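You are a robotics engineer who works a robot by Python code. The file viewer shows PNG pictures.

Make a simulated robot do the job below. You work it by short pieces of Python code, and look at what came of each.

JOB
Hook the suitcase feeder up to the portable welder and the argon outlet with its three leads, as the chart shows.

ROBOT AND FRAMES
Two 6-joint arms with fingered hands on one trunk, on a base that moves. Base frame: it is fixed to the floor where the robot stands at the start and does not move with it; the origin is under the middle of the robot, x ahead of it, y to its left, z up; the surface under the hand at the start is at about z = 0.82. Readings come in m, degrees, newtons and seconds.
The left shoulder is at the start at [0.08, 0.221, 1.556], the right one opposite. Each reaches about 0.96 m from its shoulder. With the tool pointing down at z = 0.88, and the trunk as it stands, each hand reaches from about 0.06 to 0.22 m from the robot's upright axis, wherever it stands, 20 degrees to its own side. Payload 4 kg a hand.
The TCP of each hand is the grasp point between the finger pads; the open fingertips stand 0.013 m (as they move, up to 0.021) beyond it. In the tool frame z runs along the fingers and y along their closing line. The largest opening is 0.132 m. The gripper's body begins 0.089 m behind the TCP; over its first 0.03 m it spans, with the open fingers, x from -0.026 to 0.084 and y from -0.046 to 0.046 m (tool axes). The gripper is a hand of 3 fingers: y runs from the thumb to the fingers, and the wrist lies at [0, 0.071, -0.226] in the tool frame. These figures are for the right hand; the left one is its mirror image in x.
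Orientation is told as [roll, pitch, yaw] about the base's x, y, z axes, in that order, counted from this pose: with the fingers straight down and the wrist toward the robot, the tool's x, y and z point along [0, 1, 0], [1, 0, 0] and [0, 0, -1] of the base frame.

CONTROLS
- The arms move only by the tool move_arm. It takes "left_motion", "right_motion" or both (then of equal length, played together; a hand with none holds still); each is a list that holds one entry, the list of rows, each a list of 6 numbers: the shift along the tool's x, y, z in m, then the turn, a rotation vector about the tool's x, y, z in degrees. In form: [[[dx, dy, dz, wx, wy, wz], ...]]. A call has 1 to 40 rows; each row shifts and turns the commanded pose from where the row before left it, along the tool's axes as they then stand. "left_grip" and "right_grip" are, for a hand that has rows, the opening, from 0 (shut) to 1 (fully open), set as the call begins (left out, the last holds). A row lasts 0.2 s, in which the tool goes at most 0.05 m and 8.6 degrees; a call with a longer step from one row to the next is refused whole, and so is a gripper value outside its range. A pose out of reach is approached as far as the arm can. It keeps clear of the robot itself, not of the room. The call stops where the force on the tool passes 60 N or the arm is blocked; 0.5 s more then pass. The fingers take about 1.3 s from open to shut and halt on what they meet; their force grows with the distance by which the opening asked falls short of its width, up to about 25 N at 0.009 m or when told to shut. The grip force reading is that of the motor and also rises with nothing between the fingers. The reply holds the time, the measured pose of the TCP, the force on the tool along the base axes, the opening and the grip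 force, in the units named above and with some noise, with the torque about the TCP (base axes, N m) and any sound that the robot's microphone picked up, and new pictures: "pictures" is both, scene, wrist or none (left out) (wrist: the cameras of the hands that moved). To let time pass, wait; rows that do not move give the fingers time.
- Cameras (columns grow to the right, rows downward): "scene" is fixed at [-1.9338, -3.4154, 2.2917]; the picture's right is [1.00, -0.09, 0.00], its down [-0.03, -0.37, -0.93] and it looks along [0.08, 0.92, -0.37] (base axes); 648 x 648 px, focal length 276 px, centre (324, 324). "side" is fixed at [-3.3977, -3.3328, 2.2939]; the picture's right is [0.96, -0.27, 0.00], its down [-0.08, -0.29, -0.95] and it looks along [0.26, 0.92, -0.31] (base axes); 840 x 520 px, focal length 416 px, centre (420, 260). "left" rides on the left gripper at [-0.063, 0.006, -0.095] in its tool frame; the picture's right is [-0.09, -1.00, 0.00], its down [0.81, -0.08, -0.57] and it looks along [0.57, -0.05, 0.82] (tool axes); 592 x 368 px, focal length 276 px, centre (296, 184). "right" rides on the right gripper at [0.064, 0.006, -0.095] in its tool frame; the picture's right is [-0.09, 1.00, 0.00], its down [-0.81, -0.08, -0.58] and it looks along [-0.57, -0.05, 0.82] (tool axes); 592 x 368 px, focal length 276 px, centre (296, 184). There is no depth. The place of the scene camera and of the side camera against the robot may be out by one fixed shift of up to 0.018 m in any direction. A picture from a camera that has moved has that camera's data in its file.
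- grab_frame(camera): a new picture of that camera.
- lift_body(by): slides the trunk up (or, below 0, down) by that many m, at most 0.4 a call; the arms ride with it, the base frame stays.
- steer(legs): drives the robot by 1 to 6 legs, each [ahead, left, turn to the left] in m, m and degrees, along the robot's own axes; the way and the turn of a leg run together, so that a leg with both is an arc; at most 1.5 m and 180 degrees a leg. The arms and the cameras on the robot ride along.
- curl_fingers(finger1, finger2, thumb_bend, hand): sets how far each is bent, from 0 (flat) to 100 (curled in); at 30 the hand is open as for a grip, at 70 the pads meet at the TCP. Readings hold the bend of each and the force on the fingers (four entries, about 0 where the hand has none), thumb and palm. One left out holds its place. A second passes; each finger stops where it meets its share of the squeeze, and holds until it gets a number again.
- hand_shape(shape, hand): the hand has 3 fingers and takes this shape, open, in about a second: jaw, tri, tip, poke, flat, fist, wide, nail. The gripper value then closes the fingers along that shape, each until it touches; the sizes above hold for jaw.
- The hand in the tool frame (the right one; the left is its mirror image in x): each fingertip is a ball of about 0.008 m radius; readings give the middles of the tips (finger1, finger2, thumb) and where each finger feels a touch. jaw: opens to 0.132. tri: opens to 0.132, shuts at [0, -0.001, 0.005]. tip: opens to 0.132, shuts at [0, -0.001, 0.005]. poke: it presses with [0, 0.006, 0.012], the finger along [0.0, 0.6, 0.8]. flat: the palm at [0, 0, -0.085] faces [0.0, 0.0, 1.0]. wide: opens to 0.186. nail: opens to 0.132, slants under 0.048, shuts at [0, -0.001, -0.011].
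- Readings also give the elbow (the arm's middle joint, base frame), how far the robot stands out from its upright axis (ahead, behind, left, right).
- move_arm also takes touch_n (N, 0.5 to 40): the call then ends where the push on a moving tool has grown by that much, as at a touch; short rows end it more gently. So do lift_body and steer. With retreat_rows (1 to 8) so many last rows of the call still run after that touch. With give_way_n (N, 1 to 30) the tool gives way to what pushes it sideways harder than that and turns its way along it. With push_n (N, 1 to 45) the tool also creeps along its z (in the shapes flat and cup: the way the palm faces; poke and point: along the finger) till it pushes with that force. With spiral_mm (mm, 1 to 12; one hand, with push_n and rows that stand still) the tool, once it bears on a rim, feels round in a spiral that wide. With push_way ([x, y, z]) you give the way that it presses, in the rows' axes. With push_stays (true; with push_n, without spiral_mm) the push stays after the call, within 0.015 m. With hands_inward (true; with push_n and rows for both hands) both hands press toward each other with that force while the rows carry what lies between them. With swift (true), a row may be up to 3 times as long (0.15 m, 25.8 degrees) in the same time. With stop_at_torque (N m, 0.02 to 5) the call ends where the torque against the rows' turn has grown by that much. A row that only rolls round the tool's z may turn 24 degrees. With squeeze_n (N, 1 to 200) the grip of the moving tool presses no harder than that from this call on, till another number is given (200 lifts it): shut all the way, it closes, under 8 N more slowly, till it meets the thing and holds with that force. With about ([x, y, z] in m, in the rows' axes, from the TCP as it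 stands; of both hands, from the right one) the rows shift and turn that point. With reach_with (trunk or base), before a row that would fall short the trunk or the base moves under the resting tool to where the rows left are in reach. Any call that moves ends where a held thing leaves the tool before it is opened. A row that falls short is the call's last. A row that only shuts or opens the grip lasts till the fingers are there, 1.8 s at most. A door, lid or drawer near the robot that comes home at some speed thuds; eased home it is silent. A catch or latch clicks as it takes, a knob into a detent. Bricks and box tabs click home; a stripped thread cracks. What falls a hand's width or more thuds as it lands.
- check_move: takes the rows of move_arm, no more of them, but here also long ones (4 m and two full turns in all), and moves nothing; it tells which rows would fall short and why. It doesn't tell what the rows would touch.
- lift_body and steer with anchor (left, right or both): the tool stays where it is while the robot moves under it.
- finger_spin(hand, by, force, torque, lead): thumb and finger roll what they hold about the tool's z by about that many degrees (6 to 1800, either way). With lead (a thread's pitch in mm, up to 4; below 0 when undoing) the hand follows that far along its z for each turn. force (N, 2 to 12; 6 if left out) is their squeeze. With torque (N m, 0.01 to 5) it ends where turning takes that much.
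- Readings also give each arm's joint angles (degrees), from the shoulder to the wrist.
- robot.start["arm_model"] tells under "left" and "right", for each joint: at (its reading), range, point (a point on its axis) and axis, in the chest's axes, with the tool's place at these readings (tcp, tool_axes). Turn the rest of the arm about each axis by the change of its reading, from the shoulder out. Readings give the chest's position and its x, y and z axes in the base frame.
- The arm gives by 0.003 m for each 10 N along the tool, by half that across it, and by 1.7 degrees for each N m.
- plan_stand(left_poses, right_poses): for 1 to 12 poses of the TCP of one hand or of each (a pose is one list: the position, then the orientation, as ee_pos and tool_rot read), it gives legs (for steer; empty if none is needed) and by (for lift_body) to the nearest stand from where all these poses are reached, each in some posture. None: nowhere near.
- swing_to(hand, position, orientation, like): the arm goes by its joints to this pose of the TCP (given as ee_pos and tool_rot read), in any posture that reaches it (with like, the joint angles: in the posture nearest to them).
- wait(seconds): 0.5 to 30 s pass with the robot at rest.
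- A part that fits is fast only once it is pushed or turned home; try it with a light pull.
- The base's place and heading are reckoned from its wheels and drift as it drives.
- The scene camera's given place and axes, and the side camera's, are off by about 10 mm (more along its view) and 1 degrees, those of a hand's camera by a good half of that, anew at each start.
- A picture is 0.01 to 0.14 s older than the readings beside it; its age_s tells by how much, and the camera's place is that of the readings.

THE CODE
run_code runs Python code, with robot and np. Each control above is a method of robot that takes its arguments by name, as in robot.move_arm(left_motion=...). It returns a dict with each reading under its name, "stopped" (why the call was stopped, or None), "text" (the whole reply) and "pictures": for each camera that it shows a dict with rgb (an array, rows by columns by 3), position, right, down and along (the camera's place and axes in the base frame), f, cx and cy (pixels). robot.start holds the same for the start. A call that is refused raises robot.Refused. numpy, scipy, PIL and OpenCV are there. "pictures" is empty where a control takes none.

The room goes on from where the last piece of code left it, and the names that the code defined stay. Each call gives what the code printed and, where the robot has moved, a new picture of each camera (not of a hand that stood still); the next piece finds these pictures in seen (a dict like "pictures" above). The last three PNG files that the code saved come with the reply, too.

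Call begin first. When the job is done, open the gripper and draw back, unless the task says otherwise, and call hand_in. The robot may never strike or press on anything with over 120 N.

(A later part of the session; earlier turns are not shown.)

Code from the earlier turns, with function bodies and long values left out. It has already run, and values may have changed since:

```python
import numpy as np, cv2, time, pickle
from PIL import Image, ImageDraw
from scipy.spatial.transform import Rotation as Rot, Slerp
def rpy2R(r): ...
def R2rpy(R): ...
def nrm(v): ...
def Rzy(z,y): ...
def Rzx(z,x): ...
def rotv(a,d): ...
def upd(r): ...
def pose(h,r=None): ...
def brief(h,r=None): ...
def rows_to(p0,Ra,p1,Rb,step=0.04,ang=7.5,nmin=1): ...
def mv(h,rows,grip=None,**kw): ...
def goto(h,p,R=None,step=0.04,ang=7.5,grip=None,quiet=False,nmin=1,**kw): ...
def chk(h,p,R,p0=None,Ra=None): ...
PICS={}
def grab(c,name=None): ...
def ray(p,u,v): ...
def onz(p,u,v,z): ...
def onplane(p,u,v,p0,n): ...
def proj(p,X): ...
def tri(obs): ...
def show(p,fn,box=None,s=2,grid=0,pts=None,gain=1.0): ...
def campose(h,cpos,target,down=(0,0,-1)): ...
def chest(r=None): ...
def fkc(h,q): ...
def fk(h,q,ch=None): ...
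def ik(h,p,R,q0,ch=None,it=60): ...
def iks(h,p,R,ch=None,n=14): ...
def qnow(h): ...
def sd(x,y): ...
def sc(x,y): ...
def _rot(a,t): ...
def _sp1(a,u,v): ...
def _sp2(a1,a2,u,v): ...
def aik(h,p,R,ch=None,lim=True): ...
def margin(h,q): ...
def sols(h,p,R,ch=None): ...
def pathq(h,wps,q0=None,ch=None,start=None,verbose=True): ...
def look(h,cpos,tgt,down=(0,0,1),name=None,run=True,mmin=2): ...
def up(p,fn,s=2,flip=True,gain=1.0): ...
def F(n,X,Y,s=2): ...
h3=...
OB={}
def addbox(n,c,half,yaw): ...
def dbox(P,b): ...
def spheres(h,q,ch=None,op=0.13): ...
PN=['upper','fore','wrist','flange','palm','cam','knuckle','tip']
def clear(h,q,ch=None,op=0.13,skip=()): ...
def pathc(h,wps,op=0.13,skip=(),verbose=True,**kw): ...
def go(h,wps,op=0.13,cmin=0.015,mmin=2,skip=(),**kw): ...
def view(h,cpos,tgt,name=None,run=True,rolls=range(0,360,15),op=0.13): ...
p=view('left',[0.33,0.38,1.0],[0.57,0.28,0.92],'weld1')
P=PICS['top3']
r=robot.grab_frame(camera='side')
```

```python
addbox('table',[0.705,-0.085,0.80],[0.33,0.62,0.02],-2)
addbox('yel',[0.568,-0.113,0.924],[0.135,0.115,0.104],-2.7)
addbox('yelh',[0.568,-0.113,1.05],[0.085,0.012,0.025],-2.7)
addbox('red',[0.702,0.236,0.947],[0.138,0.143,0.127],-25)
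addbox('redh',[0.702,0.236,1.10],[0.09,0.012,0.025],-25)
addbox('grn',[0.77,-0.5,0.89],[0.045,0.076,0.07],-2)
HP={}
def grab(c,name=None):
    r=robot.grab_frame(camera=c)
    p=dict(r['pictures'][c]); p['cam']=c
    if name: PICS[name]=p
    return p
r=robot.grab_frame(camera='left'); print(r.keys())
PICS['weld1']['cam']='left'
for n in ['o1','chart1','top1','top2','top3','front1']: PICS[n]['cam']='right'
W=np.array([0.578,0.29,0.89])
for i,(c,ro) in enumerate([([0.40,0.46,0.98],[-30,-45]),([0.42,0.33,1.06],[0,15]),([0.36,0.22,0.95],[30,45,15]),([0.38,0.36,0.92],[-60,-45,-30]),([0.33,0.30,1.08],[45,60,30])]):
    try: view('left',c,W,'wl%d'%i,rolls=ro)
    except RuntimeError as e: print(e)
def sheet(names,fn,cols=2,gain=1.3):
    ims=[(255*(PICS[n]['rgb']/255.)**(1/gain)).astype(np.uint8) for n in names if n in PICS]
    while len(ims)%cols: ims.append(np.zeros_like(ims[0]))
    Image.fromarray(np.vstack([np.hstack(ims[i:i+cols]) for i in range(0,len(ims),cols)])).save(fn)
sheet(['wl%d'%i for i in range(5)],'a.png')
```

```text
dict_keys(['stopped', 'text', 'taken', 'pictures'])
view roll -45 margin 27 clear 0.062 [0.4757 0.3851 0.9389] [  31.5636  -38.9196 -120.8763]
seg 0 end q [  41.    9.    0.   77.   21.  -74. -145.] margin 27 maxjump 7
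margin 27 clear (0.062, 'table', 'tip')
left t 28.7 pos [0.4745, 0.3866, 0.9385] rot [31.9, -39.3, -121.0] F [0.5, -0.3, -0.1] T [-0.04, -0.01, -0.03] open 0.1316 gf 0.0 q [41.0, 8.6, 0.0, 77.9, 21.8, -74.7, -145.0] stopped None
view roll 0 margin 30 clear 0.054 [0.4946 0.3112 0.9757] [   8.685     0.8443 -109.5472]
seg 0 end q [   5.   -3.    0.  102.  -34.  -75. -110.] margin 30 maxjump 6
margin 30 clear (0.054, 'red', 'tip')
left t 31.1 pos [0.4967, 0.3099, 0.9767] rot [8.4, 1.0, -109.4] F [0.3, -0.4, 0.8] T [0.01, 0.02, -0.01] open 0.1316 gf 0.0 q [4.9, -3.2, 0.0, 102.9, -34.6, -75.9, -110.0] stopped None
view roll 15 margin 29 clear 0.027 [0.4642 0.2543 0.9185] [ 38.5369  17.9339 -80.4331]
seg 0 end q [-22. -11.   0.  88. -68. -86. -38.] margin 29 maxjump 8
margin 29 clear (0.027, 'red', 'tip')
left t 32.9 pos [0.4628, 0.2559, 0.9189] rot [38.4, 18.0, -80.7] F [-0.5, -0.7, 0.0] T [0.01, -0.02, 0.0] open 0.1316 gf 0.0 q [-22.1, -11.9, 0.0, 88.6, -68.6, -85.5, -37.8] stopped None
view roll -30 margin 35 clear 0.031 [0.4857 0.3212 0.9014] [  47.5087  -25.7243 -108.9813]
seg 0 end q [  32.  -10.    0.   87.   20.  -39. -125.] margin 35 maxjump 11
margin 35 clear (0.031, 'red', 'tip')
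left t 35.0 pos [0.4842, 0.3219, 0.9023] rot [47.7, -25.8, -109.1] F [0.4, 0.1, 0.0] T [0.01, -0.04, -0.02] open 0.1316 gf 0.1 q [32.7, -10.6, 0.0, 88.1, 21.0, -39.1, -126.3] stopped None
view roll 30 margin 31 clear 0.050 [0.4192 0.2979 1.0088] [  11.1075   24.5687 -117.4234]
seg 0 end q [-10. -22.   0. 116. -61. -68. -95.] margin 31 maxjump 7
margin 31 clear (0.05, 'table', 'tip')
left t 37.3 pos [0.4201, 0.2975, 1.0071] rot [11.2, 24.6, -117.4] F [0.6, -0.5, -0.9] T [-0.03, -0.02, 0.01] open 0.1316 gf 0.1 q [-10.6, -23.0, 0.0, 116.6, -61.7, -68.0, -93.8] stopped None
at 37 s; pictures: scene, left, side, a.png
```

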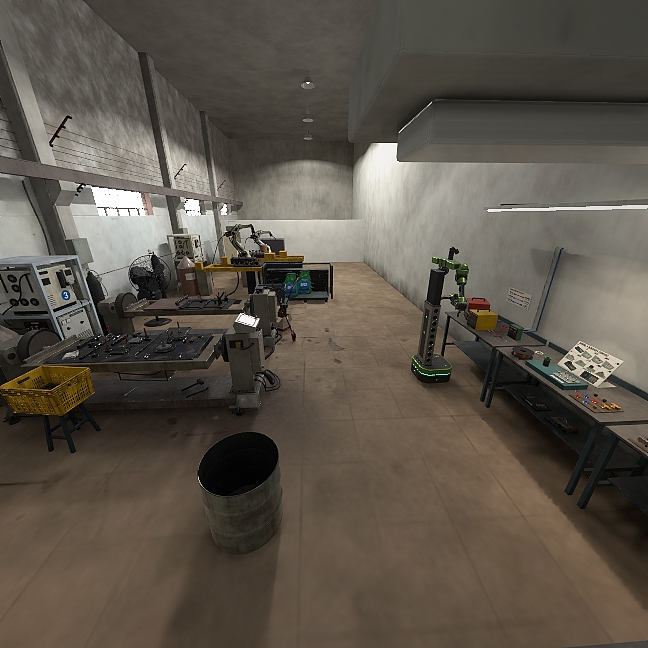

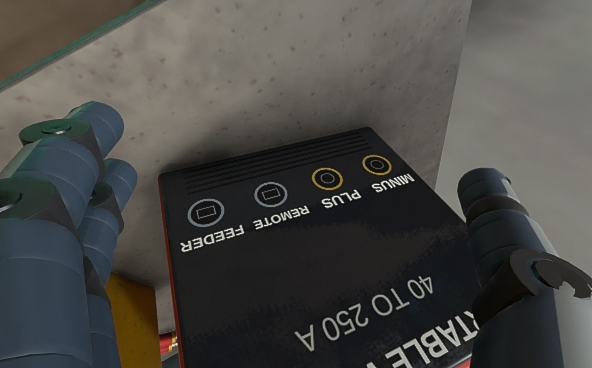

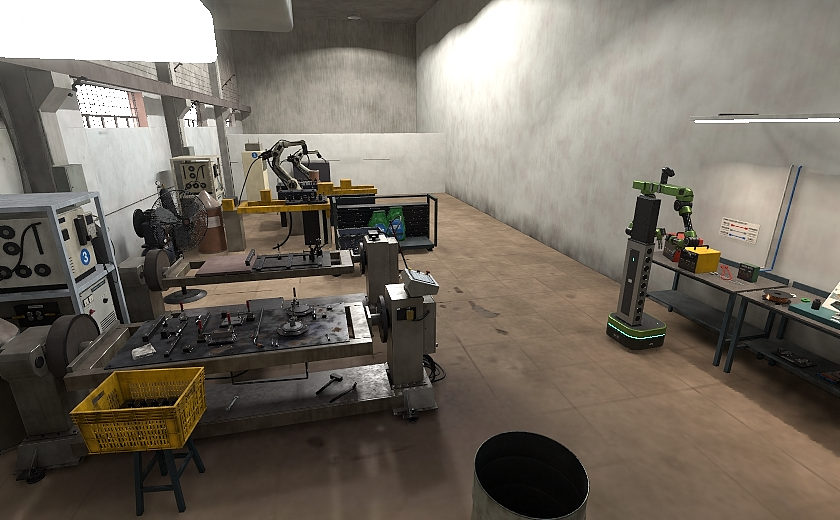

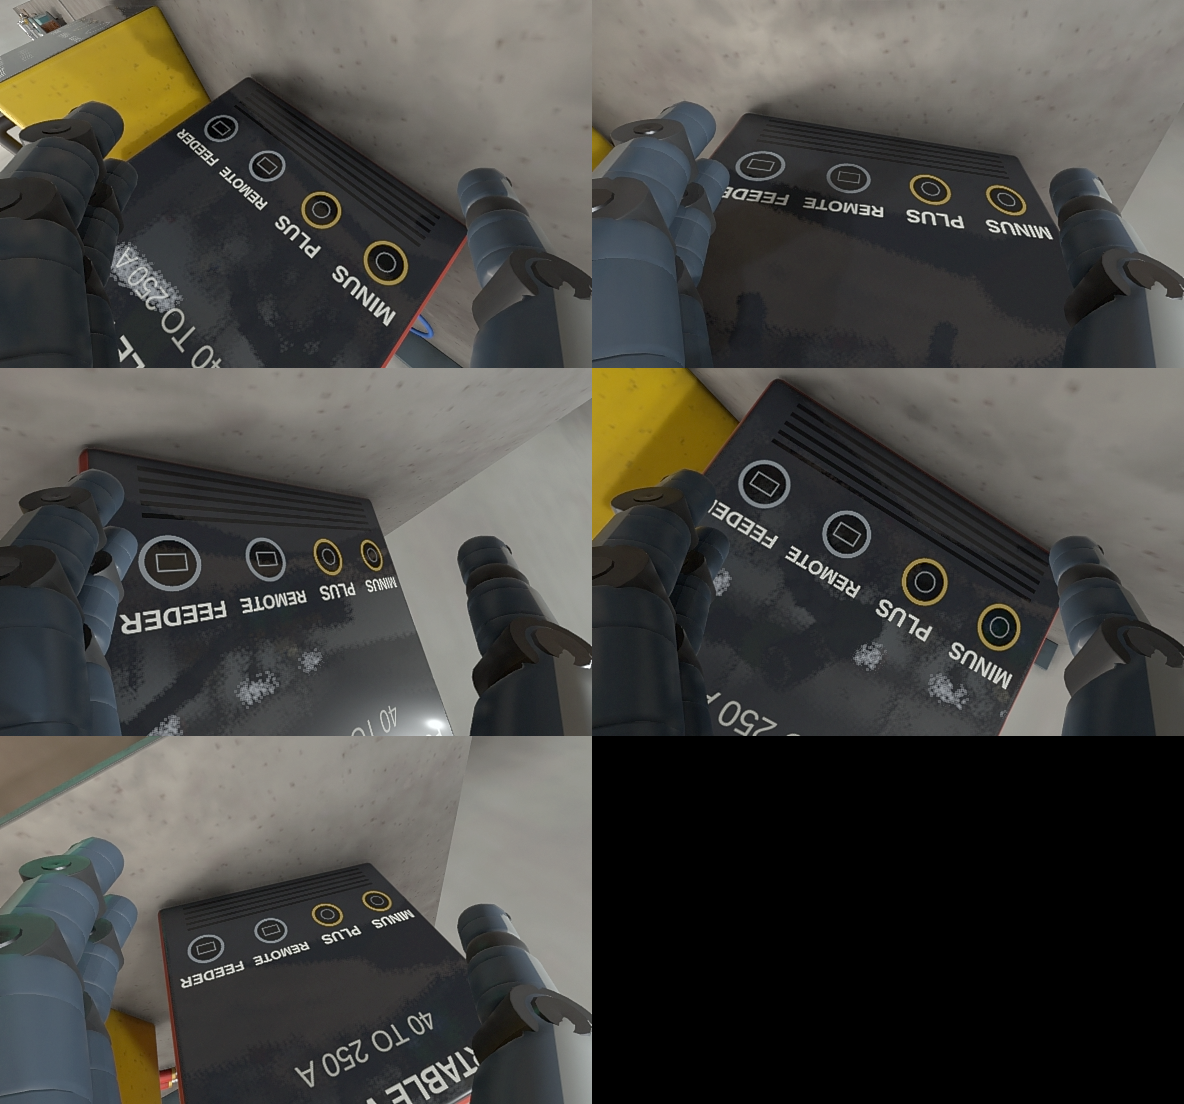

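```python
Fc=np.array([0.435,-0.105,0.89])
for i,(c,ro) in enumerate([([0.22,-0.17,1.0],[-30,-15,0,15]),([0.25,-0.28,0.96],[15,30,0,-15]),([0.20,-0.22,0.90],[45,60,30,15]),([0.26,-0.24,1.08],[-30,-45,-15,0]),([0.22,-0.08,1.02],[30,45,15,60,0])]):
    try: view('right',c,Fc,'fr%d'%i,rolls=ro)
    except RuntimeError as e: print(e)
sheet(['fr%d'%i for i in range(5)],'a.png')
```

```text
view roll -15 margin 21 clear 0.067 [ 0.3179 -0.1409  0.9477] [-26.7401  15.8872 118.4985]
seg 0 end q [-57. -31.   0. 112. -61. -90. -50.] margin 21 maxjump 6
margin 21 clear (0.067, 'yel', 'tip')
right t 38.5 pos [0.3196, -0.1364, 0.9474] rot [-26.6, 15.8, 118.3] F [0.1, 0.3, 0.5] T [-0.02, 0.03, 0.0] open 0.1318 gf 0.1 q [-57.7, -31.1, 0.0, 111.9, -60.5, -90.9, -49.5] stopped None
view roll -15 margin 23 clear 0.039 [ 0.3303 -0.2047  0.9276] [-37.7708  17.7692 141.883 ]
seg 0 end q [ 13. -42.   0. 108. -70.   5. -74.] margin 23 maxjump 25
margin 23 clear (0.039, 'yel', 'tip')
right t 40.2 pos [0.3287, -0.2006, 0.932] rot [-36.8, 17.4, 139.9] F [0.3, 0.8, 0.0] T [0.01, -0.01, 0.03] open 0.1318 gf 0.0 q [4.3, -43.1, 0.0, 109.2, -98.1, -5.5, -41.1] stopped None
["right hand out of reach, approached as far as the arm can: row 4 (row 4: the arm would meet the robot's body; short by 0.007 m and 3.0 degrees)"]
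stopped
view roll 15 margin 23 clear 0.044 [ 0.3026 -0.1691  0.8936] [-53.3608 -10.71   118.8382]
seg 0 end q [ -5. -42.   0. 100. -75. -15. -21.] margin 23 maxjump 10
margin 23 clear (0.044, 'yel', 'tip')
right t 42.9 pos [0.3017, -0.169, 0.8928] rot [-53.6, -10.8, 119.0] F [0.2, -0.9, -0.1] T [0.04, 0.01, 0.01] open 0.1318 gf 0.1 q [-3.9, -42.6, 0.0, 100.0, -77.3, -13.8, -19.9] stopped None
view roll -30 margin 21 clear 0.029 [ 0.3285 -0.1884  1.0038] [ -7.8669  23.0898 154.0398]
seg 0 end q [-35. -40.   0. 126. -61. -56. -95.] margin 21 maxjump 10
margin 21 clear (0.029, 'yel', 'tip')
right t 45.2 pos [0.3311, -0.1865, 1.002] rot [-7.8, 23.2, 154.0] F [0.2, -0.3, 0.2] T [0.04, -0.03, -0.01] open 0.1318 gf 0.1 q [-36.5, -40.5, 0.0, 125.8, -61.4, -57.5, -94.1] stopped None
view roll 45 margin 22 clear 0.029 [ 0.3171 -0.0898  0.9597] [-18.3762 -35.8188  62.5635]
seg 0 end q [-35. -31.   0. 121. -15. -88. -16.] margin 22 maxjump 4
margin 22 clear (0.029, 'yel', 'tip')
right t 48.9 pos [0.3162, -0.0902, 0.9607] rot [-18.2, -35.6, 62.2] F [1.4, -0.7, -0.1] T [-0.02, 0.03, 0.02] open 0.1318 gf 0.0 q [-36.1, -31.8, 0.0, 121.4, -15.0, -88.6, -14.6] stopped None
at 49 s; pictures: scene, right, side, a.png
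```

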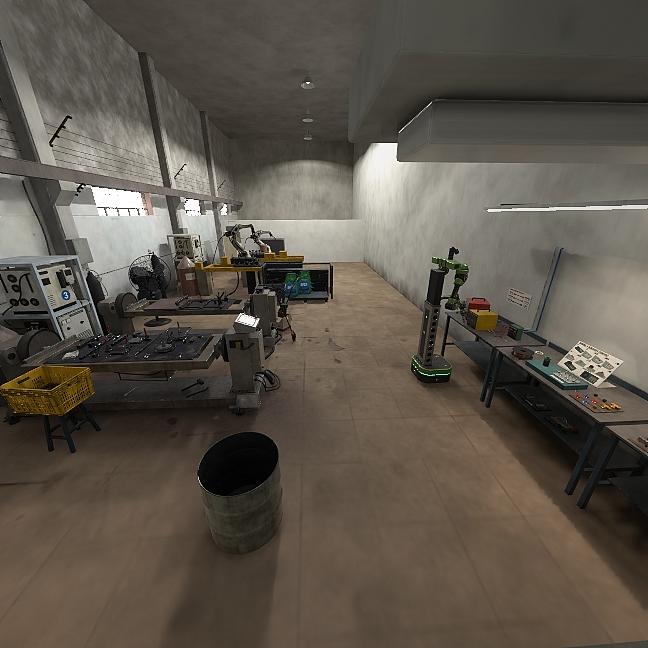

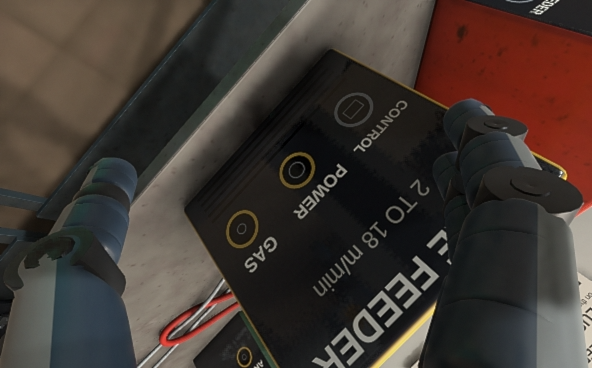

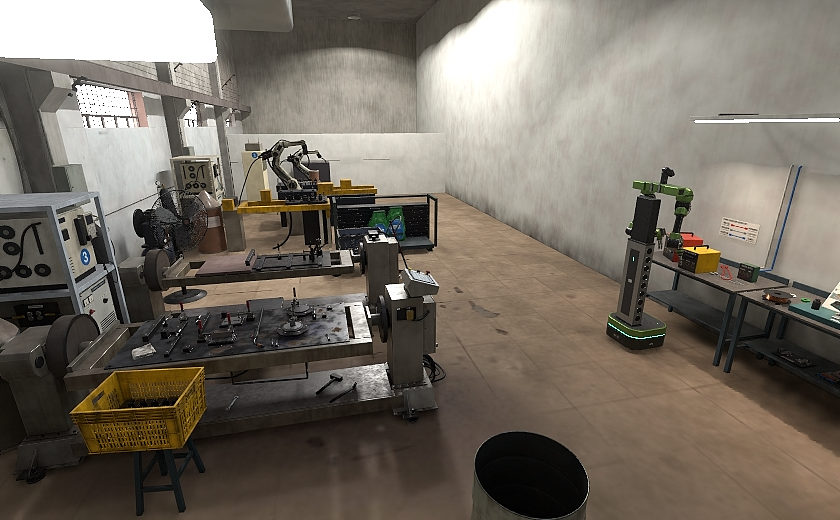

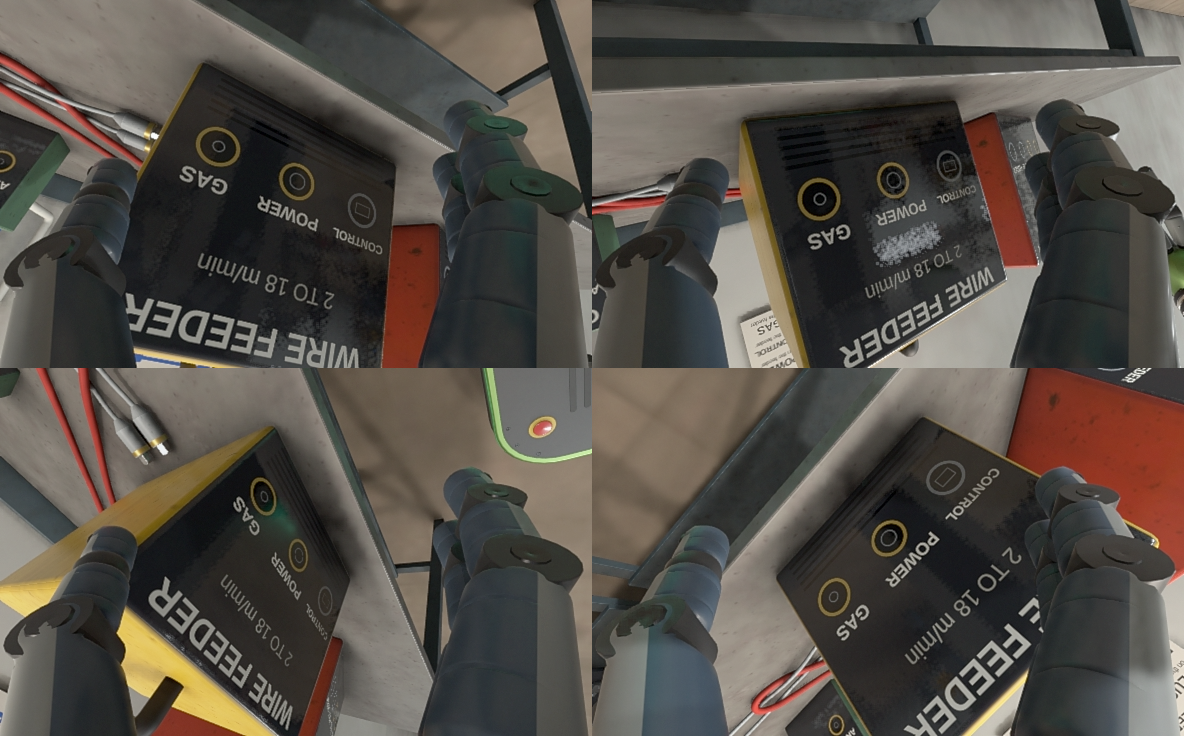

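```python
go('right',[([0.30,-0.33,1.0],rpy2R([-20,0,90]))])
Gc=np.array([0.727,-0.5,0.89])
for i,(c,ro) in enumerate([([0.50,-0.42,1.03],[-30,-15,0]),([0.52,-0.60,1.0],[30,45,15]),([0.50,-0.5,0.97],[-45,-30,-15,0,15]),([0.58,-0.5,1.08],[15,30,45])]):
    try: view('right',c,Gc,'gr%d'%i,rolls=ro)
    except RuntimeError as e: print(e)
sheet(['gr%d'%i for i in range(4)],'a.png')
```

```text
seg 0 end q [ 14. -36.   0. 129. -37. -68. -91.] margin 18 maxjump 7
margin 18 clear (0.074, 'yel', 'tip')
right t 51.1 pos [0.3002, -0.3255, 0.998] rot [-20.3, -0.8, 89.4] F [0.7, 0.1, -0.8] T [0.02, 0.04, 0.03] open 0.1318 gf 0.1 q [14.3, -37.0, 0.0, 129.6, -36.5, -68.0, -89.8] stopped None
["right hand out of reach, approached as far as the arm can: row 7 (row 7: the arm would meet the robot's body; short by 0.004 m and 1.0 degrees)"]
Traceback (most recent call last):
  File "code17", line 2, in <module>
    go('right',[([0.30,-0.33,1.0],rpy2R([-20,0,90]))])
    ~~^^^^^^^^^^^^^^^^^^^^^^^^^^^^^^^^^^^^^^^^^^^^^^^^
RuntimeError: stopped
at 51 s; pictures: scene, right, side
```

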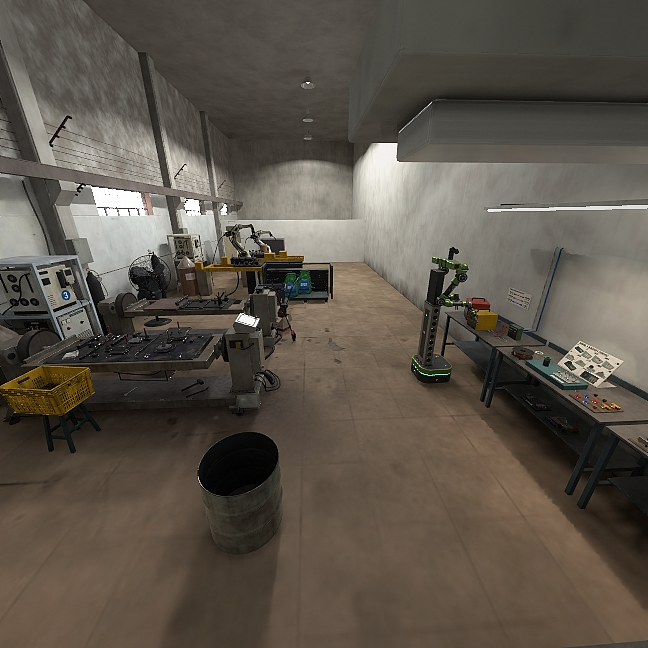

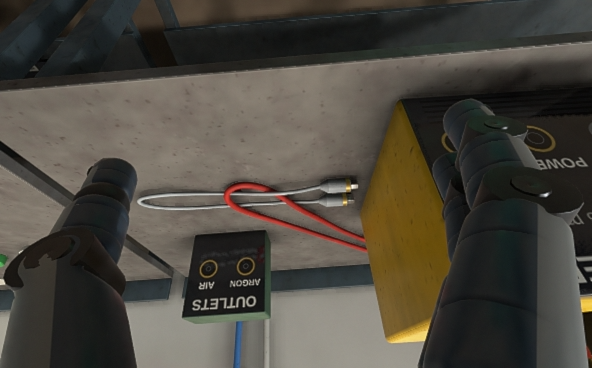

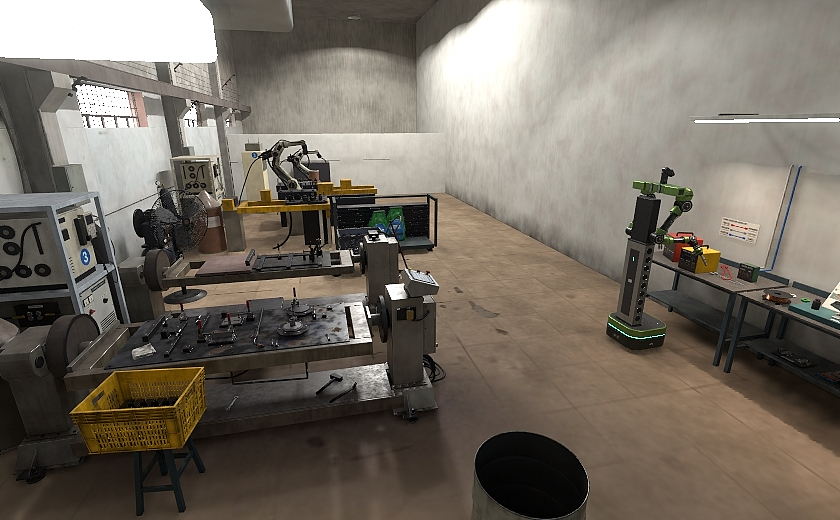

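```python
def clear(h,q,ch=None,op=0.13,skip=()):
    S=spheres(h,q,ch,op);S=S[~np.isin(S[:,4],skip)];best=(9,'','')
    cp,cR=ch or chest()
    B=dict(OB);B['column']=(cp+cR@np.array([-0.12,0,-0.7]),np.array([0.075,0.085,0.7]),cR)
    for n,b in B.items():
        d=dbox(S[:,:3],b)-S[:,3];i=d.argmin()
        if d[i]<best[0]: best=(round(float(d[i]),3),n,PN[int(S[i,4])])
    return best
print(clear('right',qnow('right')))
go('right',[([0.40,-0.42,1.0],rpy2R([-20,0,90]))],cmin=0.0)
Gc=np.array([0.727,-0.5,0.89])
for i,(c,ro) in enumerate([([0.50,-0.42,1.03],[-30,-15,0]),([0.52,-0.60,1.0],[30,45,15]),([0.50,-0.5,0.97],[-45,-30,-15,0,15]),([0.58,-0.5,1.08],[15,30,45])]):
    try: view('right',c,Gc,'gr%d'%i,rolls=ro)
    except RuntimeError as e: print(e)
sheet(['gr%d'%i for i in range(4)],'a.png')
```

```text
(0.023, 'column', 'upper')
seg 0 end q [  27.  -16.    0.  116.  -29.  -67. -107.] margin 19 maxjump 4
margin 19 clear (0.02, 'column', 'upper')
right t 51.5 pos [0.3029, -0.3263, 0.9996] rot [-20.3, -0.6, 89.5] F [-0.8, -1.0, 0.6] T [0.0, -0.01, 0.02] open 0.1318 gf 0.0 q [14.6, -36.8, 0.0, 129.5, -36.4, -67.9, -90.1] stopped None
["right hand out of reach, approached as far as the arm can: row 1 (row 1: the arm would meet the robot's body; short by 0.035 m and 0.0 degrees)"]
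Traceback (most recent call last):
  File "code18", line 11, in <module>
    go('right',[([0.40,-0.42,1.0],rpy2R([-20,0,90]))],cmin=0.0)
    ~~^^^^^^^^^^^^^^^^^^^^^^^^^^^^^^^^^^^^^^^^^^^^^^^^^^^^^^^^^
RuntimeError: stopped
at 52 s; pictures: scene, side
```

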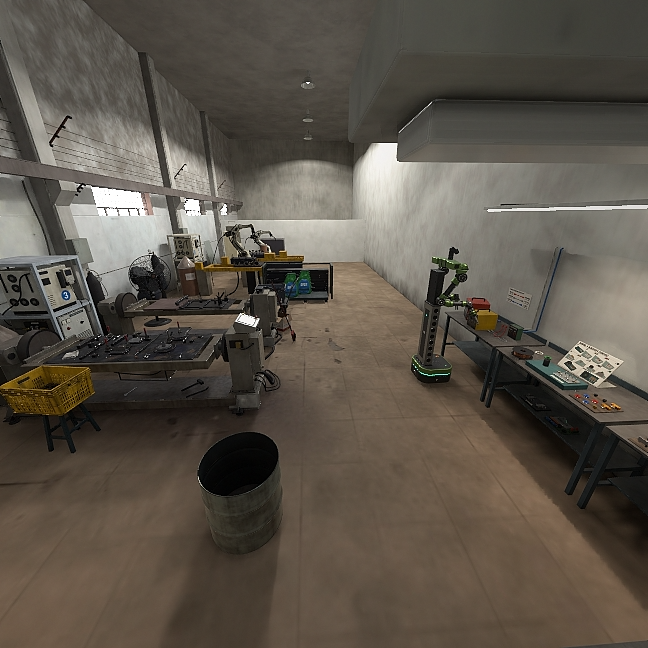

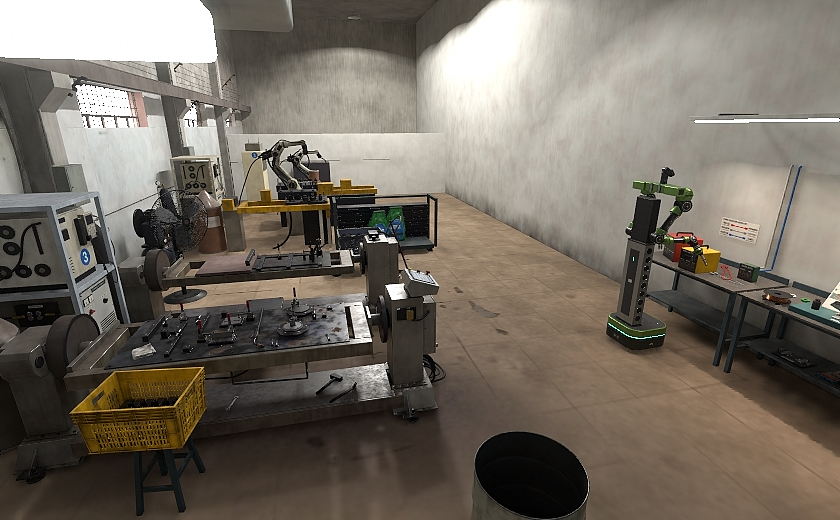

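```python
def clear(h,q,ch=None,op=0.13,skip=()):
    S=spheres(h,q,ch,op);S=S[~np.isin(S[:,4],skip)];best=(9,'','')
    cp,cR=ch or chest()
    B=dict(OB);B['column']=(cp+cR@np.array([-0.12,0,-0.7]),np.array([0.085,0.095,0.7]),cR)
    for n,b in B.items():
        d=dbox(S[:,:3],b)-S[:,3];i=d.argmin()
        if d[i]<best[0]: best=(round(float(d[i]),3),n,PN[int(S[i,4])])
    return best
go('right',[([0.39,-0.325,1.07],rpy2R([-20,0,90])),([0.48,-0.42,1.07],rpy2R([-20,0,90]))],cmin=0.0)
for i,(c,ro) in enumerate([([0.50,-0.42,1.03],[-30,-15,0]),([0.52,-0.60,1.0],[30,45,15]),([0.50,-0.5,0.97],[-45,-30,-15,0,15]),([0.58,-0.5,1.08],[15,30,45])]):
    try: view('right',c,Gc,'gr%d'%i,rolls=ro)
    except RuntimeError as e: print(e)
sheet(['gr%d'%i for i in range(4)],'a.png')
```

```text
seg 0 end q [  8. -20.   0. 132. -37. -87. -97.] margin 15 maxjump 5
seg 1 end q [  21.   -2.    0.  116.  -31.  -81. -108.] margin 18 maxjump 5
margin 15 clear (0.025, 'column', 'upper')
right t 52.8 pos [0.3849, -0.3243, 1.0737] rot [-19.8, -0.2, 90.2] F [-0.3, 0.1, -0.2] T [0.0, -0.04, -0.01] open 0.1318 gf 0.1 q [8.4, -21.2, 0.0, 133.2, -36.5, -86.7, -97.6] stopped None
right t 54.3 pos [0.4807, -0.4185, 1.0664] rot [-20.2, 0.1, 89.9] F [0.3, 1.0, 0.8] T [0.01, 0.0, 0.0] open 0.1318 gf 0.0 q [21.5, -3.0, 0.0, 116.1, -30.7, -80.8, -107.8] stopped None
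Traceback (most recent call last):
  File "code19", line 12, in <module>
    try: view('right',c,Gc,'gr%d'%i,rolls=ro)
                        ^^
NameError: name 'Gc' is not defined
at 54 s; pictures: scene, right, side
```

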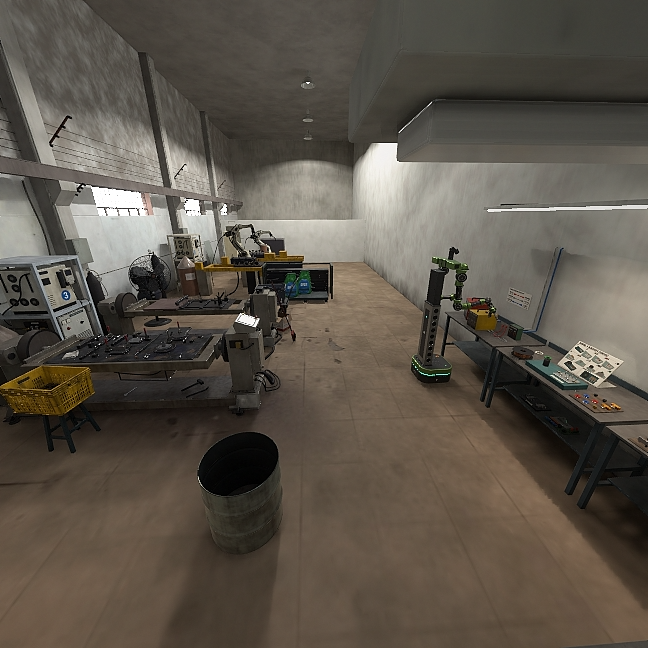

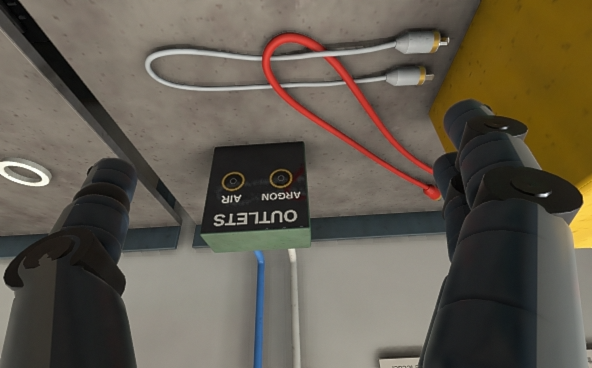

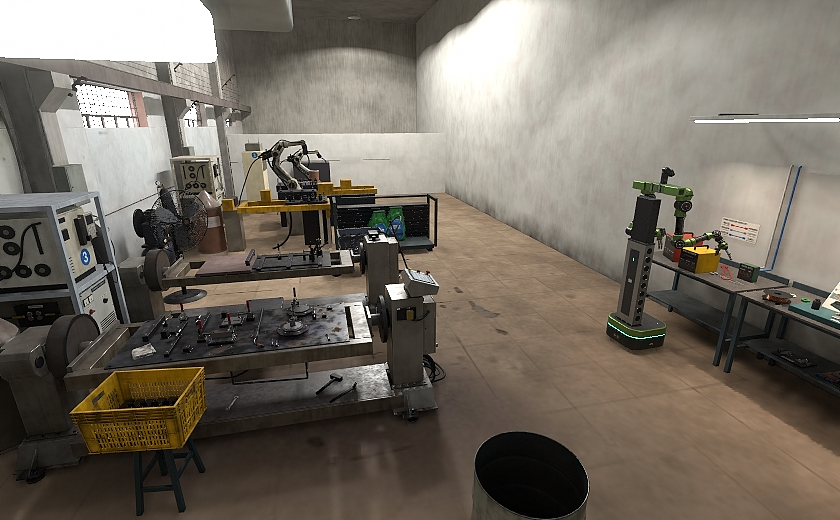

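```python
grab('right','gr4')
Gc=np.array([0.727,-0.5,0.89])
for i,(c,ro) in enumerate([([0.50,-0.42,1.03],[-30,-15,0]),([0.52,-0.60,1.0],[30,45,15]),([0.50,-0.5,0.97],[-45,-30,-15,0,15]),([0.56,-0.5,1.08],[15,30,45])]):
    try: view('right',c,Gc,'gr%d'%i,rolls=ro)
    except RuntimeError as e: print(e)
sheet(['gr%d'%i for i in range(4)],'a.png')
```

```text
view roll 0 margin 36 clear 0.103 [ 0.5925 -0.4525  0.9705] [-24.6009   2.2159  75.4922]
seg 0 end q [ 17.  13.   0.  79. -44. -71. -77.] margin 36 maxjump 6
margin 36 clear (0.103, 'column', 'upper')
right t 55.9 pos [0.5952, -0.4548, 0.9712] rot [-24.7, 2.3, 75.4] F [-0.2, -0.1, 0.7] T [0.01, 0.0, 0.03] open 0.1318 gf 0.1 q [16.8, 12.6, 0.0, 79.6, -43.9, -71.3, -76.9] stopped None
view roll 15 margin 27 clear 0.083 [ 0.6121 -0.5548  0.9487] [-29.5511 -10.9162 114.0178]
seg 0 end q [  40.   29.    0.   52.   10.  -43. -145.] margin 27 maxjump 9
margin 27 clear (0.083, 'grn', 'tip')
right t 58.5 pos [0.6133, -0.5541, 0.9489] rot [-29.6, -11.2, 114.1] F [0.2, -0.4, -0.2] T [-0.04, 0.01, 0.0] open 0.1318 gf 0.1 q [40.0, 28.2, 0.0, 53.4, 10.0, -43.6, -145.4] stopped None
view roll 0 margin 34 clear 0.082 [ 0.6075 -0.4999  0.9299] [-35.3486   3.0929  94.4066]
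seg 0 end q [ 28.  11.   0.  70. -35. -36. -90.] margin 34 maxjump 12
margin 34 clear (0.082, 'grn', 'tip')
right t 60.0 pos [0.6045, -0.4986, 0.9298] rot [-35.2, 3.3, 94.6] F [0.5, 0.1, 0.9] T [-0.01, -0.02, 0.01] open 0.1318 gf 0.2 q [28.0, 10.4, 0.0, 71.8, -34.5, -35.9, -90.6] stopped None
view roll 15 margin 40 clear 0.076 [ 0.6342 -0.4994  0.9926] [-6.1184 -9.3394 84.0555]
seg 0 end q [  24.   35.    0.   54.  -28.  -75. -102.] margin 40 maxjump 6
margin 40 clear (0.076, 'grn', 'tip')
right t 61.6 pos [0.6362, -0.4999, 0.9898] rot [-6.3, -9.7, 84.1] F [0.0, 0.7, 0.5] T [-0.02, -0.01, -0.02] open 0.1318 gf 0.1 q [24.6, 34.6, 0.0, 54.4, -27.9, -75.1, -102.0] stopped None
at 62 s; pictures: scene, right, side, a.png
```

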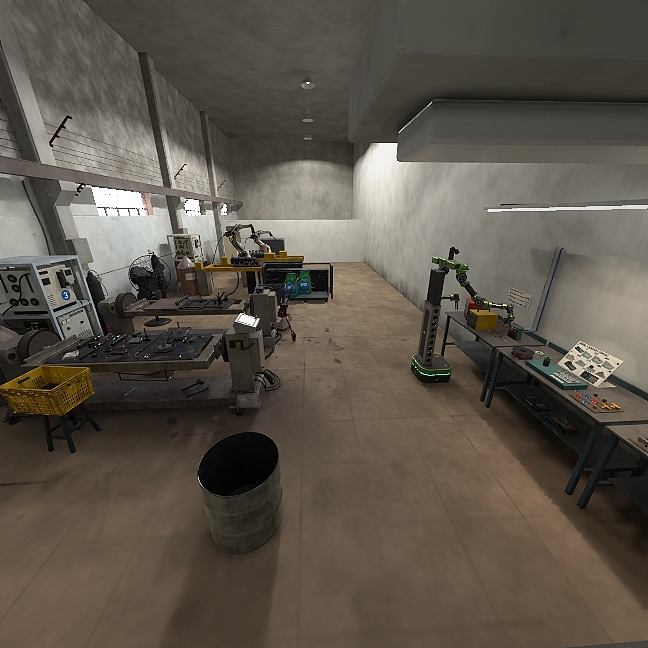

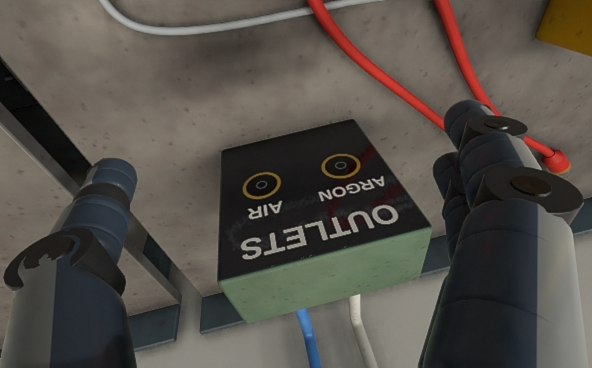

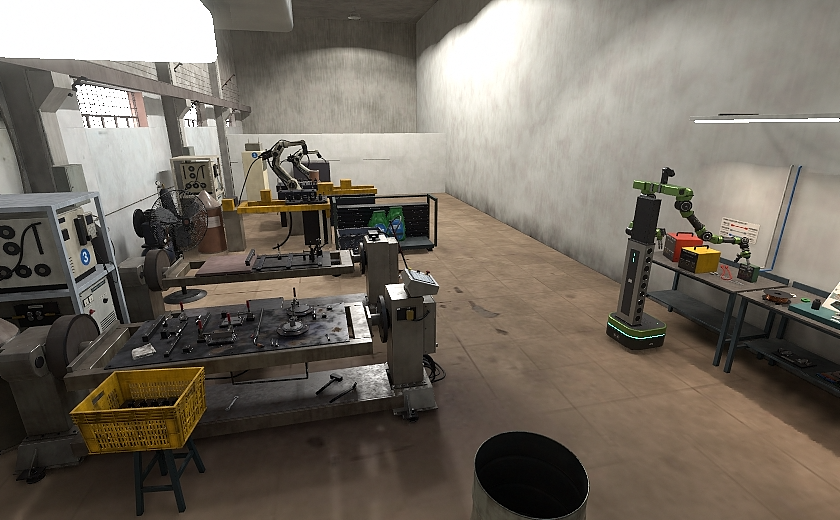

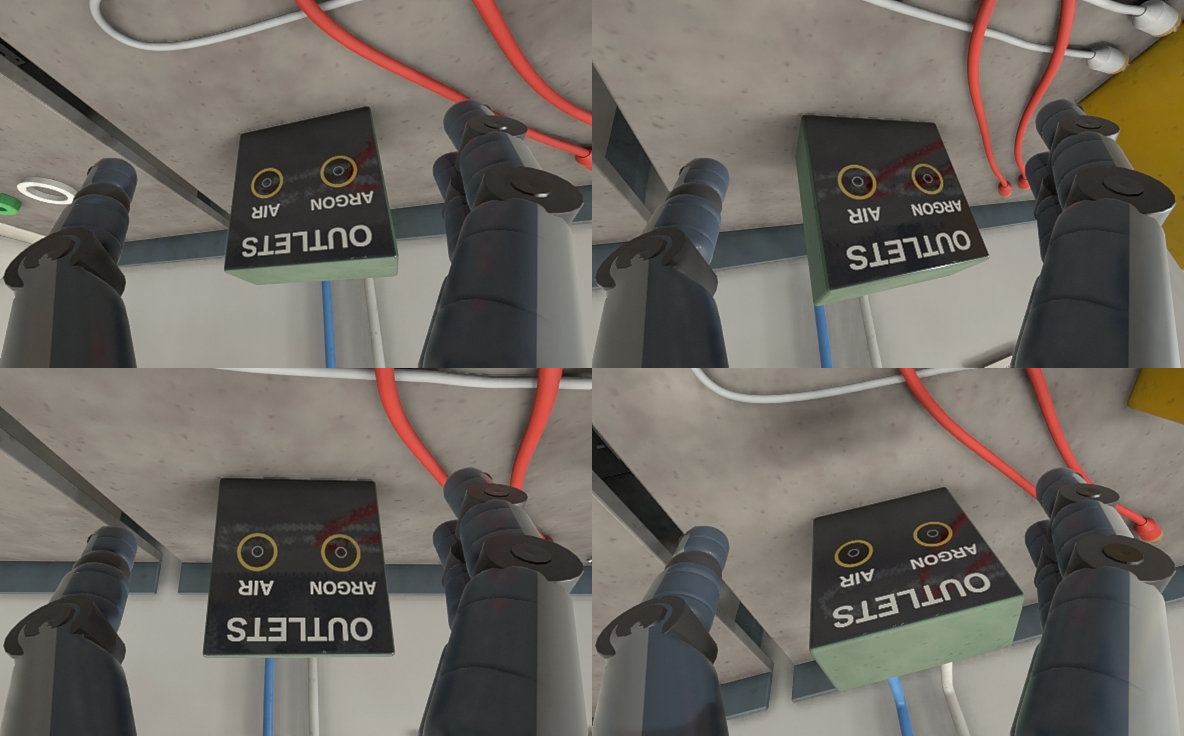

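```python
h4=r'''
from scipy.optimize import least_squares
from scipy import ndimage as ndi
def rect(p,C,n,half=0.035,res=0.00025):
    n=nrm(n);e1=nrm(np.cross([0,0,1.],n)) if abs(n[2])<0.9 else np.array([0,-1.,0]);e2=np.cross(e1,n)
    g=np.arange(-half,half+1e-9,res);X=np.array(C)+g[None,:,None]*e1+g[:,None,None]*e2
    uv=(proj(p,X)-0.5).astype(np.float32)
    return cv2.remap(p['rgb'],uv[...,0],uv[...,1],cv2.INTER_CUBIC),e1,e2,g
def findring(p,C,n,half=0.04,radii=np.arange(0.015,0.0195,0.0005),res=0.00025):
    im,e1,e2,g=rect(p,C,n,half,res);I=im.astype(np.float32)[...,:2].mean(2);best=None
    for r in radii:
        k=int(0.0225/res);yy,xx=np.mgrid[-k:k+1,-k:k+1]*res;d=np.hypot(xx,yy)-r
        T=((1-(d/0.0016)**2)*np.exp(-d*d/2/0.0016**2)).astype(np.float32);T-=T.mean();T/=np.linalg.norm(T)
        M=cv2.matchTemplate(I,T,cv2.TM_CCORR);j,i=np.unravel_index(M.argmax(),M.shape)
        if best is None or M[j,i]>best[0]: best=(M[j,i],r,M,i,j,k)
    s,r,M,i,j,k=best;di=dj=0
    if 0<i<M.shape[1]-1 and 0<j<M.shape[0]-1:
        di=0.5*(M[j,i-1]-M[j,i+1])/(M[j,i-1]-2*s+M[j,i+1]);dj=0.5*(M[j-1,i]-M[j+1,i])/(M[j-1,i]-2*s+M[j+1,i])
    X=np.array(C)+e1*(g[0]+(i+k+di)*res)+e2*(g[0]+(j+k+dj)*res)
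    return proj(p,X),r,s,X
CAL={'left':np.zeros(6),'right':np.zeros(6)}
def fix(p,cal=None):
    """picture with the calibrated camera mount"""
    if 'raw' not in p: p=dict(p,raw=(np.array(p['position']),np.array([p['right'],p['down'],p['along']]).T))
    c=CAL[p['cam']] if cal is None else cal
    o,R=p['raw'];R2=R@Rot.from_rotvec(c[3:6]).as_matrix()
    q=dict(p);q.update(position=o+R@c[:3],right=R2[:,0],down=R2[:,1],along=R2[:,2])
    if len(c)>6: q['f']=276.0+c[6]
    return q
'''
open('h4.py','w').write(h4);exec(h4)
nW=nrm([-0.905,0.426,0]);nF=nrm([-0.999,0.047,0]);nG=nrm([-0.999,0.04,0])
SK={}
for n,a,b in [('FEEDER',(218,137),(221,128)),('REMOTE',(284,157),(267,165)),('PLUS',(349,176),(321,209)),('MINUS',(414,195),(386,262))]:
    SK[n]=tri([(PICS['weld1'],*a),(PICS['wl0'],*b)])[0]
for n,a,b in [('GAS',(218,146),(242,229)),('POWER',(296,181),(297,170)),('CONTROL',(361,209),(353,109))]:
    SK[n]=tri([(PICS['fr0'],*a),(PICS['fr4'],*b)])[0]
for n,a,b in [('AIR',(266,183),(265,181)),('ARGON',(338,171),(335,179))]:
    SK[n]=tri([(PICS['gr0'],*a),(PICS['gr1'],*b)])[0]
print(SK)
NN={**{k:nW for k in ['FEEDER','REMOTE','PLUS','MINUS']},**{k:nF for k in ['GAS','POWER','CONTROL']},'AIR':nG,'ARGON':nG}
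OBS=[]
for names,socks in [(['weld1']+['wl%d'%i for i in range(5)],['FEEDER','REMOTE','PLUS','MINUS']),(['front1','fr0','fr2','fr3','fr4'],['GAS','POWER','CONTROL']),(['o1','top3']+['gr%d'%i for i in range(5)],['AIR','ARGON'])]:
    for nme in names:
        for k in socks:
            uv,r,s,X=findring(PICS[nme],SK[k],NN[k]); OBS.append((nme,k,uv)); print(nme,k,np.round(uv,1),round(r,4),int(s),np.round((X-SK[k])*1000,1))
```

```text
{'FEEDER': array([0.5249, 0.2058, 0.8962]), 'REMOTE': array([0.5524, 0.2659, 0.8971]), 'PLUS': array([0.5808, 0.3256, 0.8974]), 'MINUS': array([0.6095, 0.3868, 0.898 ]), 'GAS': array([ 0.4348, -0.1759,  0.8829]), 'POWER': array([ 0.4428, -0.0994,  0.8805]), 'CONTROL': array([ 0.4499, -0.0211,  0.8776]), 'AIR': array([ 0.7184, -0.5314,  0.8916]), 'ARGON': array([ 0.7238, -0.4592,  0.89  ])}
weld1 FEEDER [218.1 137.7] 0.0155 4317 [ 0.   0.1 -0.5]
weld1 REMOTE [284.2 157.1] 0.0155 4441 [ 0.1  0.2 -0.5]
weld1 PLUS [349.5 176.1] 0.016 5250 [ 0.2  0.4 -0.3]
weld1 MINUS [413.9 194.9] 0.016 5373 [-0.1 -0.1 -0.1]
wl0 FEEDER [221.4 128.1] 0.0155 3948 [0.4 0.8 1. ]
wl0 REMOTE [267.3 165.6] 0.0155 4887 [0.3 0.7 0.7]
wl0 PLUS [321.3 209.7] 0.016 5521 [0.3 0.6 0.6]
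wl0 MINUS [385.7 262.2] 0.016 5614 [-0.  -0.1  0.4]
wl1 FEEDER [169.1 165.2] 0.0155 3899 [-0.3 -0.6  6.8]
wl1 REMOTE [256.9 177.6] 0.0155 3344 [-0.7 -1.5  7. ]
wl1 PLUS [338.4 189. ] 0.0155 5546 [-1.1 -2.4  6.6]
wl1 MINUS [414.1 199.6] 0.0155 5606 [-2.1 -4.4  6.5]
wl2 FEEDER [172.  194.5] 0.0155 4342 [-3.1 -6.5  1.2]
wl2 REMOTE [266.7 191. ] 0.016 4499 [-3.1 -6.7  1.4]
wl2 PLUS [328.5 188.7] 0.016 5634 [-2.8 -5.9  1.7]
wl2 MINUS [372.  187.1] 0.016 5604 [-3.  -6.3  2. ]
wl3 FEEDER [172.8 116.1] 0.016 4553 [-0.7 -1.5 -1.1]
wl3 REMOTE [255.  166.2] 0.016 4741 [-0.5 -1.1 -1. ]
wl3 PLUS [333.1 213.9] 0.016 5659 [-0.1 -0.1 -0.5]
wl3 MINUS [407.3 259.1] 0.016 5698 [ 0.2  0.3 -0.1]
wl4 FEEDER [206.2 212.2] 0.0155 4668 [-1.5 -3.2  6.4]
wl4 REMOTE [271.  194.2] 0.0155 4832 [-1.7 -3.6  6.4]
wl4 PLUS [327.4 178.5] 0.0155 5643 [-1.8 -3.9  6.2]
wl4 MINUS [376.9 164.7] 0.0155 5421 [-2.5 -5.4  6.1]
front1 GAS [219.7 123.9] 0.016 3424 [0.1 1.5 2.5]
front1 POWER [272.9 158.2] 0.0165 3034 [0.  0.8 1.8]
front1 CONTROL [316.4 186.3] 0.0165 2599 [-0.  -0.5  2.1]
fr0 GAS [218.8 146.4] 0.0165 3257 [-0.  -0.4  4.6]
fr0 POWER [297.3 181.3] 0.0165 3291 [-0.  -0.6  4.6]
fr0 CONTROL [362.3 210.3] 0.0165 1678 [-0.  -1.   5.5]
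fr2 GAS [227.8 199.1] 0.0165 3537 [0.3 5.6 5.4]
fr2 POWER [301.5 180.2] 0.0165 3261 [0.3 5.6 6.9]
fr2 CONTROL [357.5 165.9] 0.0165 2022 [0.2 5.  8.9]
fr3 GAS [264.1 128.6] 0.0165 3092 [0.2 4.5 1.5]
fr3 POWER [298.8 187.4] 0.0165 2372 [ 0.3  6.3 -0.5]
fr3 CONTROL [325.6 232.8] 0.017 1089 [ 0.4  8.1 -1.1]
fr4 GAS [241.9 228.8] 0.017 3549 [ 0.   0.4 -5. ]
fr4 POWER [296.7 170.1] 0.017 4159 [ 0.   0.8 -5.2]
fr4 CONTROL [353.2 109.5] 0.0175 2056 [ 0.1  1.6 -4.5]
o1 AIR [222.7 116.6] 0.016 3635 [-0.  -1.1 -4.2]
o1 ARGON [267.2 113.5] 0.016 3575 [-0.1 -1.5 -5.7]
top3 AIR [161.4 192.3] 0.0155 3405 [-0.  -0.2 10.7]
top3 ARGON [192.7 227.3] 0.0155 3304 [-0.1 -2.6  8.2]
gr0 AIR [266.9 182.7] 0.0155 4057 [ 0.   0.9 -0.5]
gr0 ARGON [338.4 171. ] 0.016 3964 [ 0.   0.4 -0.8]
gr1 AIR [265.5 181.6] 0.0155 4247 [0.  0.2 0.9]
gr1 ARGON [335.8 178.6] 0.0155 4141 [0.  0.7 0.4]
gr2 AIR [257.4 183.6] 0.0155 4193 [ 0.1  1.7 -0.4]
gr2 ARGON [340.9 184.5] 0.0155 4012 [ 0.1  1.3 -0.3]
gr3 AIR [261.7 185. ] 0.0155 4303 [ 0.1  1.5 -2.4]
gr3 ARGON [340.7 165.6] 0.016 4332 [ 0.1  2.2 -4.5]
gr4 AIR [233.2 181.2] 0.0155 3767 [ 0.   1.2 -0.9]
gr4 ARGON [281.  178.3] 0.016 3780 [ 0.   0.5 -1.9]
at 62 s; pictures: none, as the robot has not moved
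```

```python
keys=list(SK);pn=sorted(set(o[0] for o in OBS))
def resid(x,usef=False,jit=True):
    cal={'left':x[0:7].copy(),'right':x[7:14].copy()}
    if not usef: cal['left'][6]=cal['right'][6]=0
    X=x[14:14+27].reshape(-1,3);J=x[41:].reshape(-1,6);r=[]
    fx={}
    for i,n in enumerate(pn):
        c=cal[PICS[n]['cam']].copy()
        if jit: c[:6]+=J[i]
        fx[n]=fix(PICS[n],c)
    for n,k,uv in OBS: r+=list((proj(fx[n],X[keys.index(k)])-uv)/0.15)
    r+=list((J/np.array([3e-4]*3+[np.radians(.08)]*3)).ravel())
    r+=list(x[0:7]/np.array([.006]*3+[.012]*3+[5]))+list(x[7:14]/np.array([.006]*3+[.012]*3+[5]))
    return np.array(r)
x0=np.r_[np.zeros(14),np.array([SK[k] for k in keys]).ravel(),np.zeros(6*len(pn))]
for usef in (True,False):
    s=least_squares(resid,x0,args=(usef,),x_scale=0.001)
    x=s.x;cov=np.linalg.inv(s.jac.T@s.jac);sd_=np.sqrt(np.diag(cov))
    print('cost',s.cost,'rms px',np.sqrt(np.mean(s.fun[:2*len(OBS)]**2))*0.15)
    for o in (0,7): print(' t mm',x[o:o+3]*1e3,'+-',sd_[o:o+3]*1e3,' r deg',np.degrees(x[o+3:o+6]),'+-',np.degrees(sd_[o+3:o+6]),'df',x[o+6])
    J=x[41:].reshape(-1,6);print('jit',J[:,:3].std(0)*1e3,np.degrees(J[:,3:].std(0)))
    for i,k in enumerate(keys): print('  ',k,x[14+3*i:17+3*i])
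```

```text
cost 37.74343625466127 rms px 0.05464469566295427
 t mm [-1.6268 -0.1416 10.4526] +- [0.9505 0.6907 1.2544]  r deg [ 0.4079  0.0899 -0.8296] +- [0.1163 0.1665 0.2381] df 1.5701064622759369
 t mm [ 6.1693  3.2264 -2.6815] +- [0.8776 0.7628 1.6119]  r deg [-0.3489 -0.0637  0.2168] +- [0.152  0.1754 0.2228] df 4.488765548682824
jit [0.2086 0.1906 0.2355] [0.0601 0.0731 0.0225]
   FEEDER [0.5311 0.2019 0.8944]
   REMOTE [0.5577 0.2615 0.8945]
   PLUS [0.5844 0.3208 0.8946]
   MINUS [0.6113 0.3802 0.8945]
   GAS [ 0.4231 -0.1681  0.8949]
   POWER [ 0.4274 -0.0969  0.8948]
   CONTROL [ 0.4319 -0.0258  0.8945]
   AIR [ 0.7212 -0.5246  0.8957]
   ARGON [ 0.7239 -0.4535  0.8955]
cost 41.097869523354404 rms px 0.05676639489310139
 t mm [-1.5913 -0.1421 10.4714] +- [0.9492 0.6907 1.2539]  r deg [ 0.3971  0.0818 -0.8088] +- [0.1154 0.1661 0.2363] df 6.827297953009056e-11
 t mm [5.0044 3.0026 0.0003] +- [0.7299 0.7491 1.1713]  r deg [-0.413   0.2113  0.1894] +- [0.1489 0.135  0.2208] df -9.300781850393769e-11
jit [0.2171 0.1992 0.239 ] [0.0675 0.0787 0.0246]
   FEEDER [0.5309 0.2016 0.8944]
   REMOTE [0.5576 0.2614 0.8946]
   PLUS [0.5845 0.321  0.8946]
   MINUS [0.6115 0.3808 0.8946]
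   GAS [ 0.4232 -0.1684  0.8949]
   POWER [ 0.4273 -0.0968  0.8948]
   CONTROL [ 0.4314 -0.0254  0.8947]
   AIR [ 0.7215 -0.5248  0.8955]
   ARGON [ 0.7241 -0.4531  0.8954]
at 62 s; pictures: none, as the robot has not moved
```

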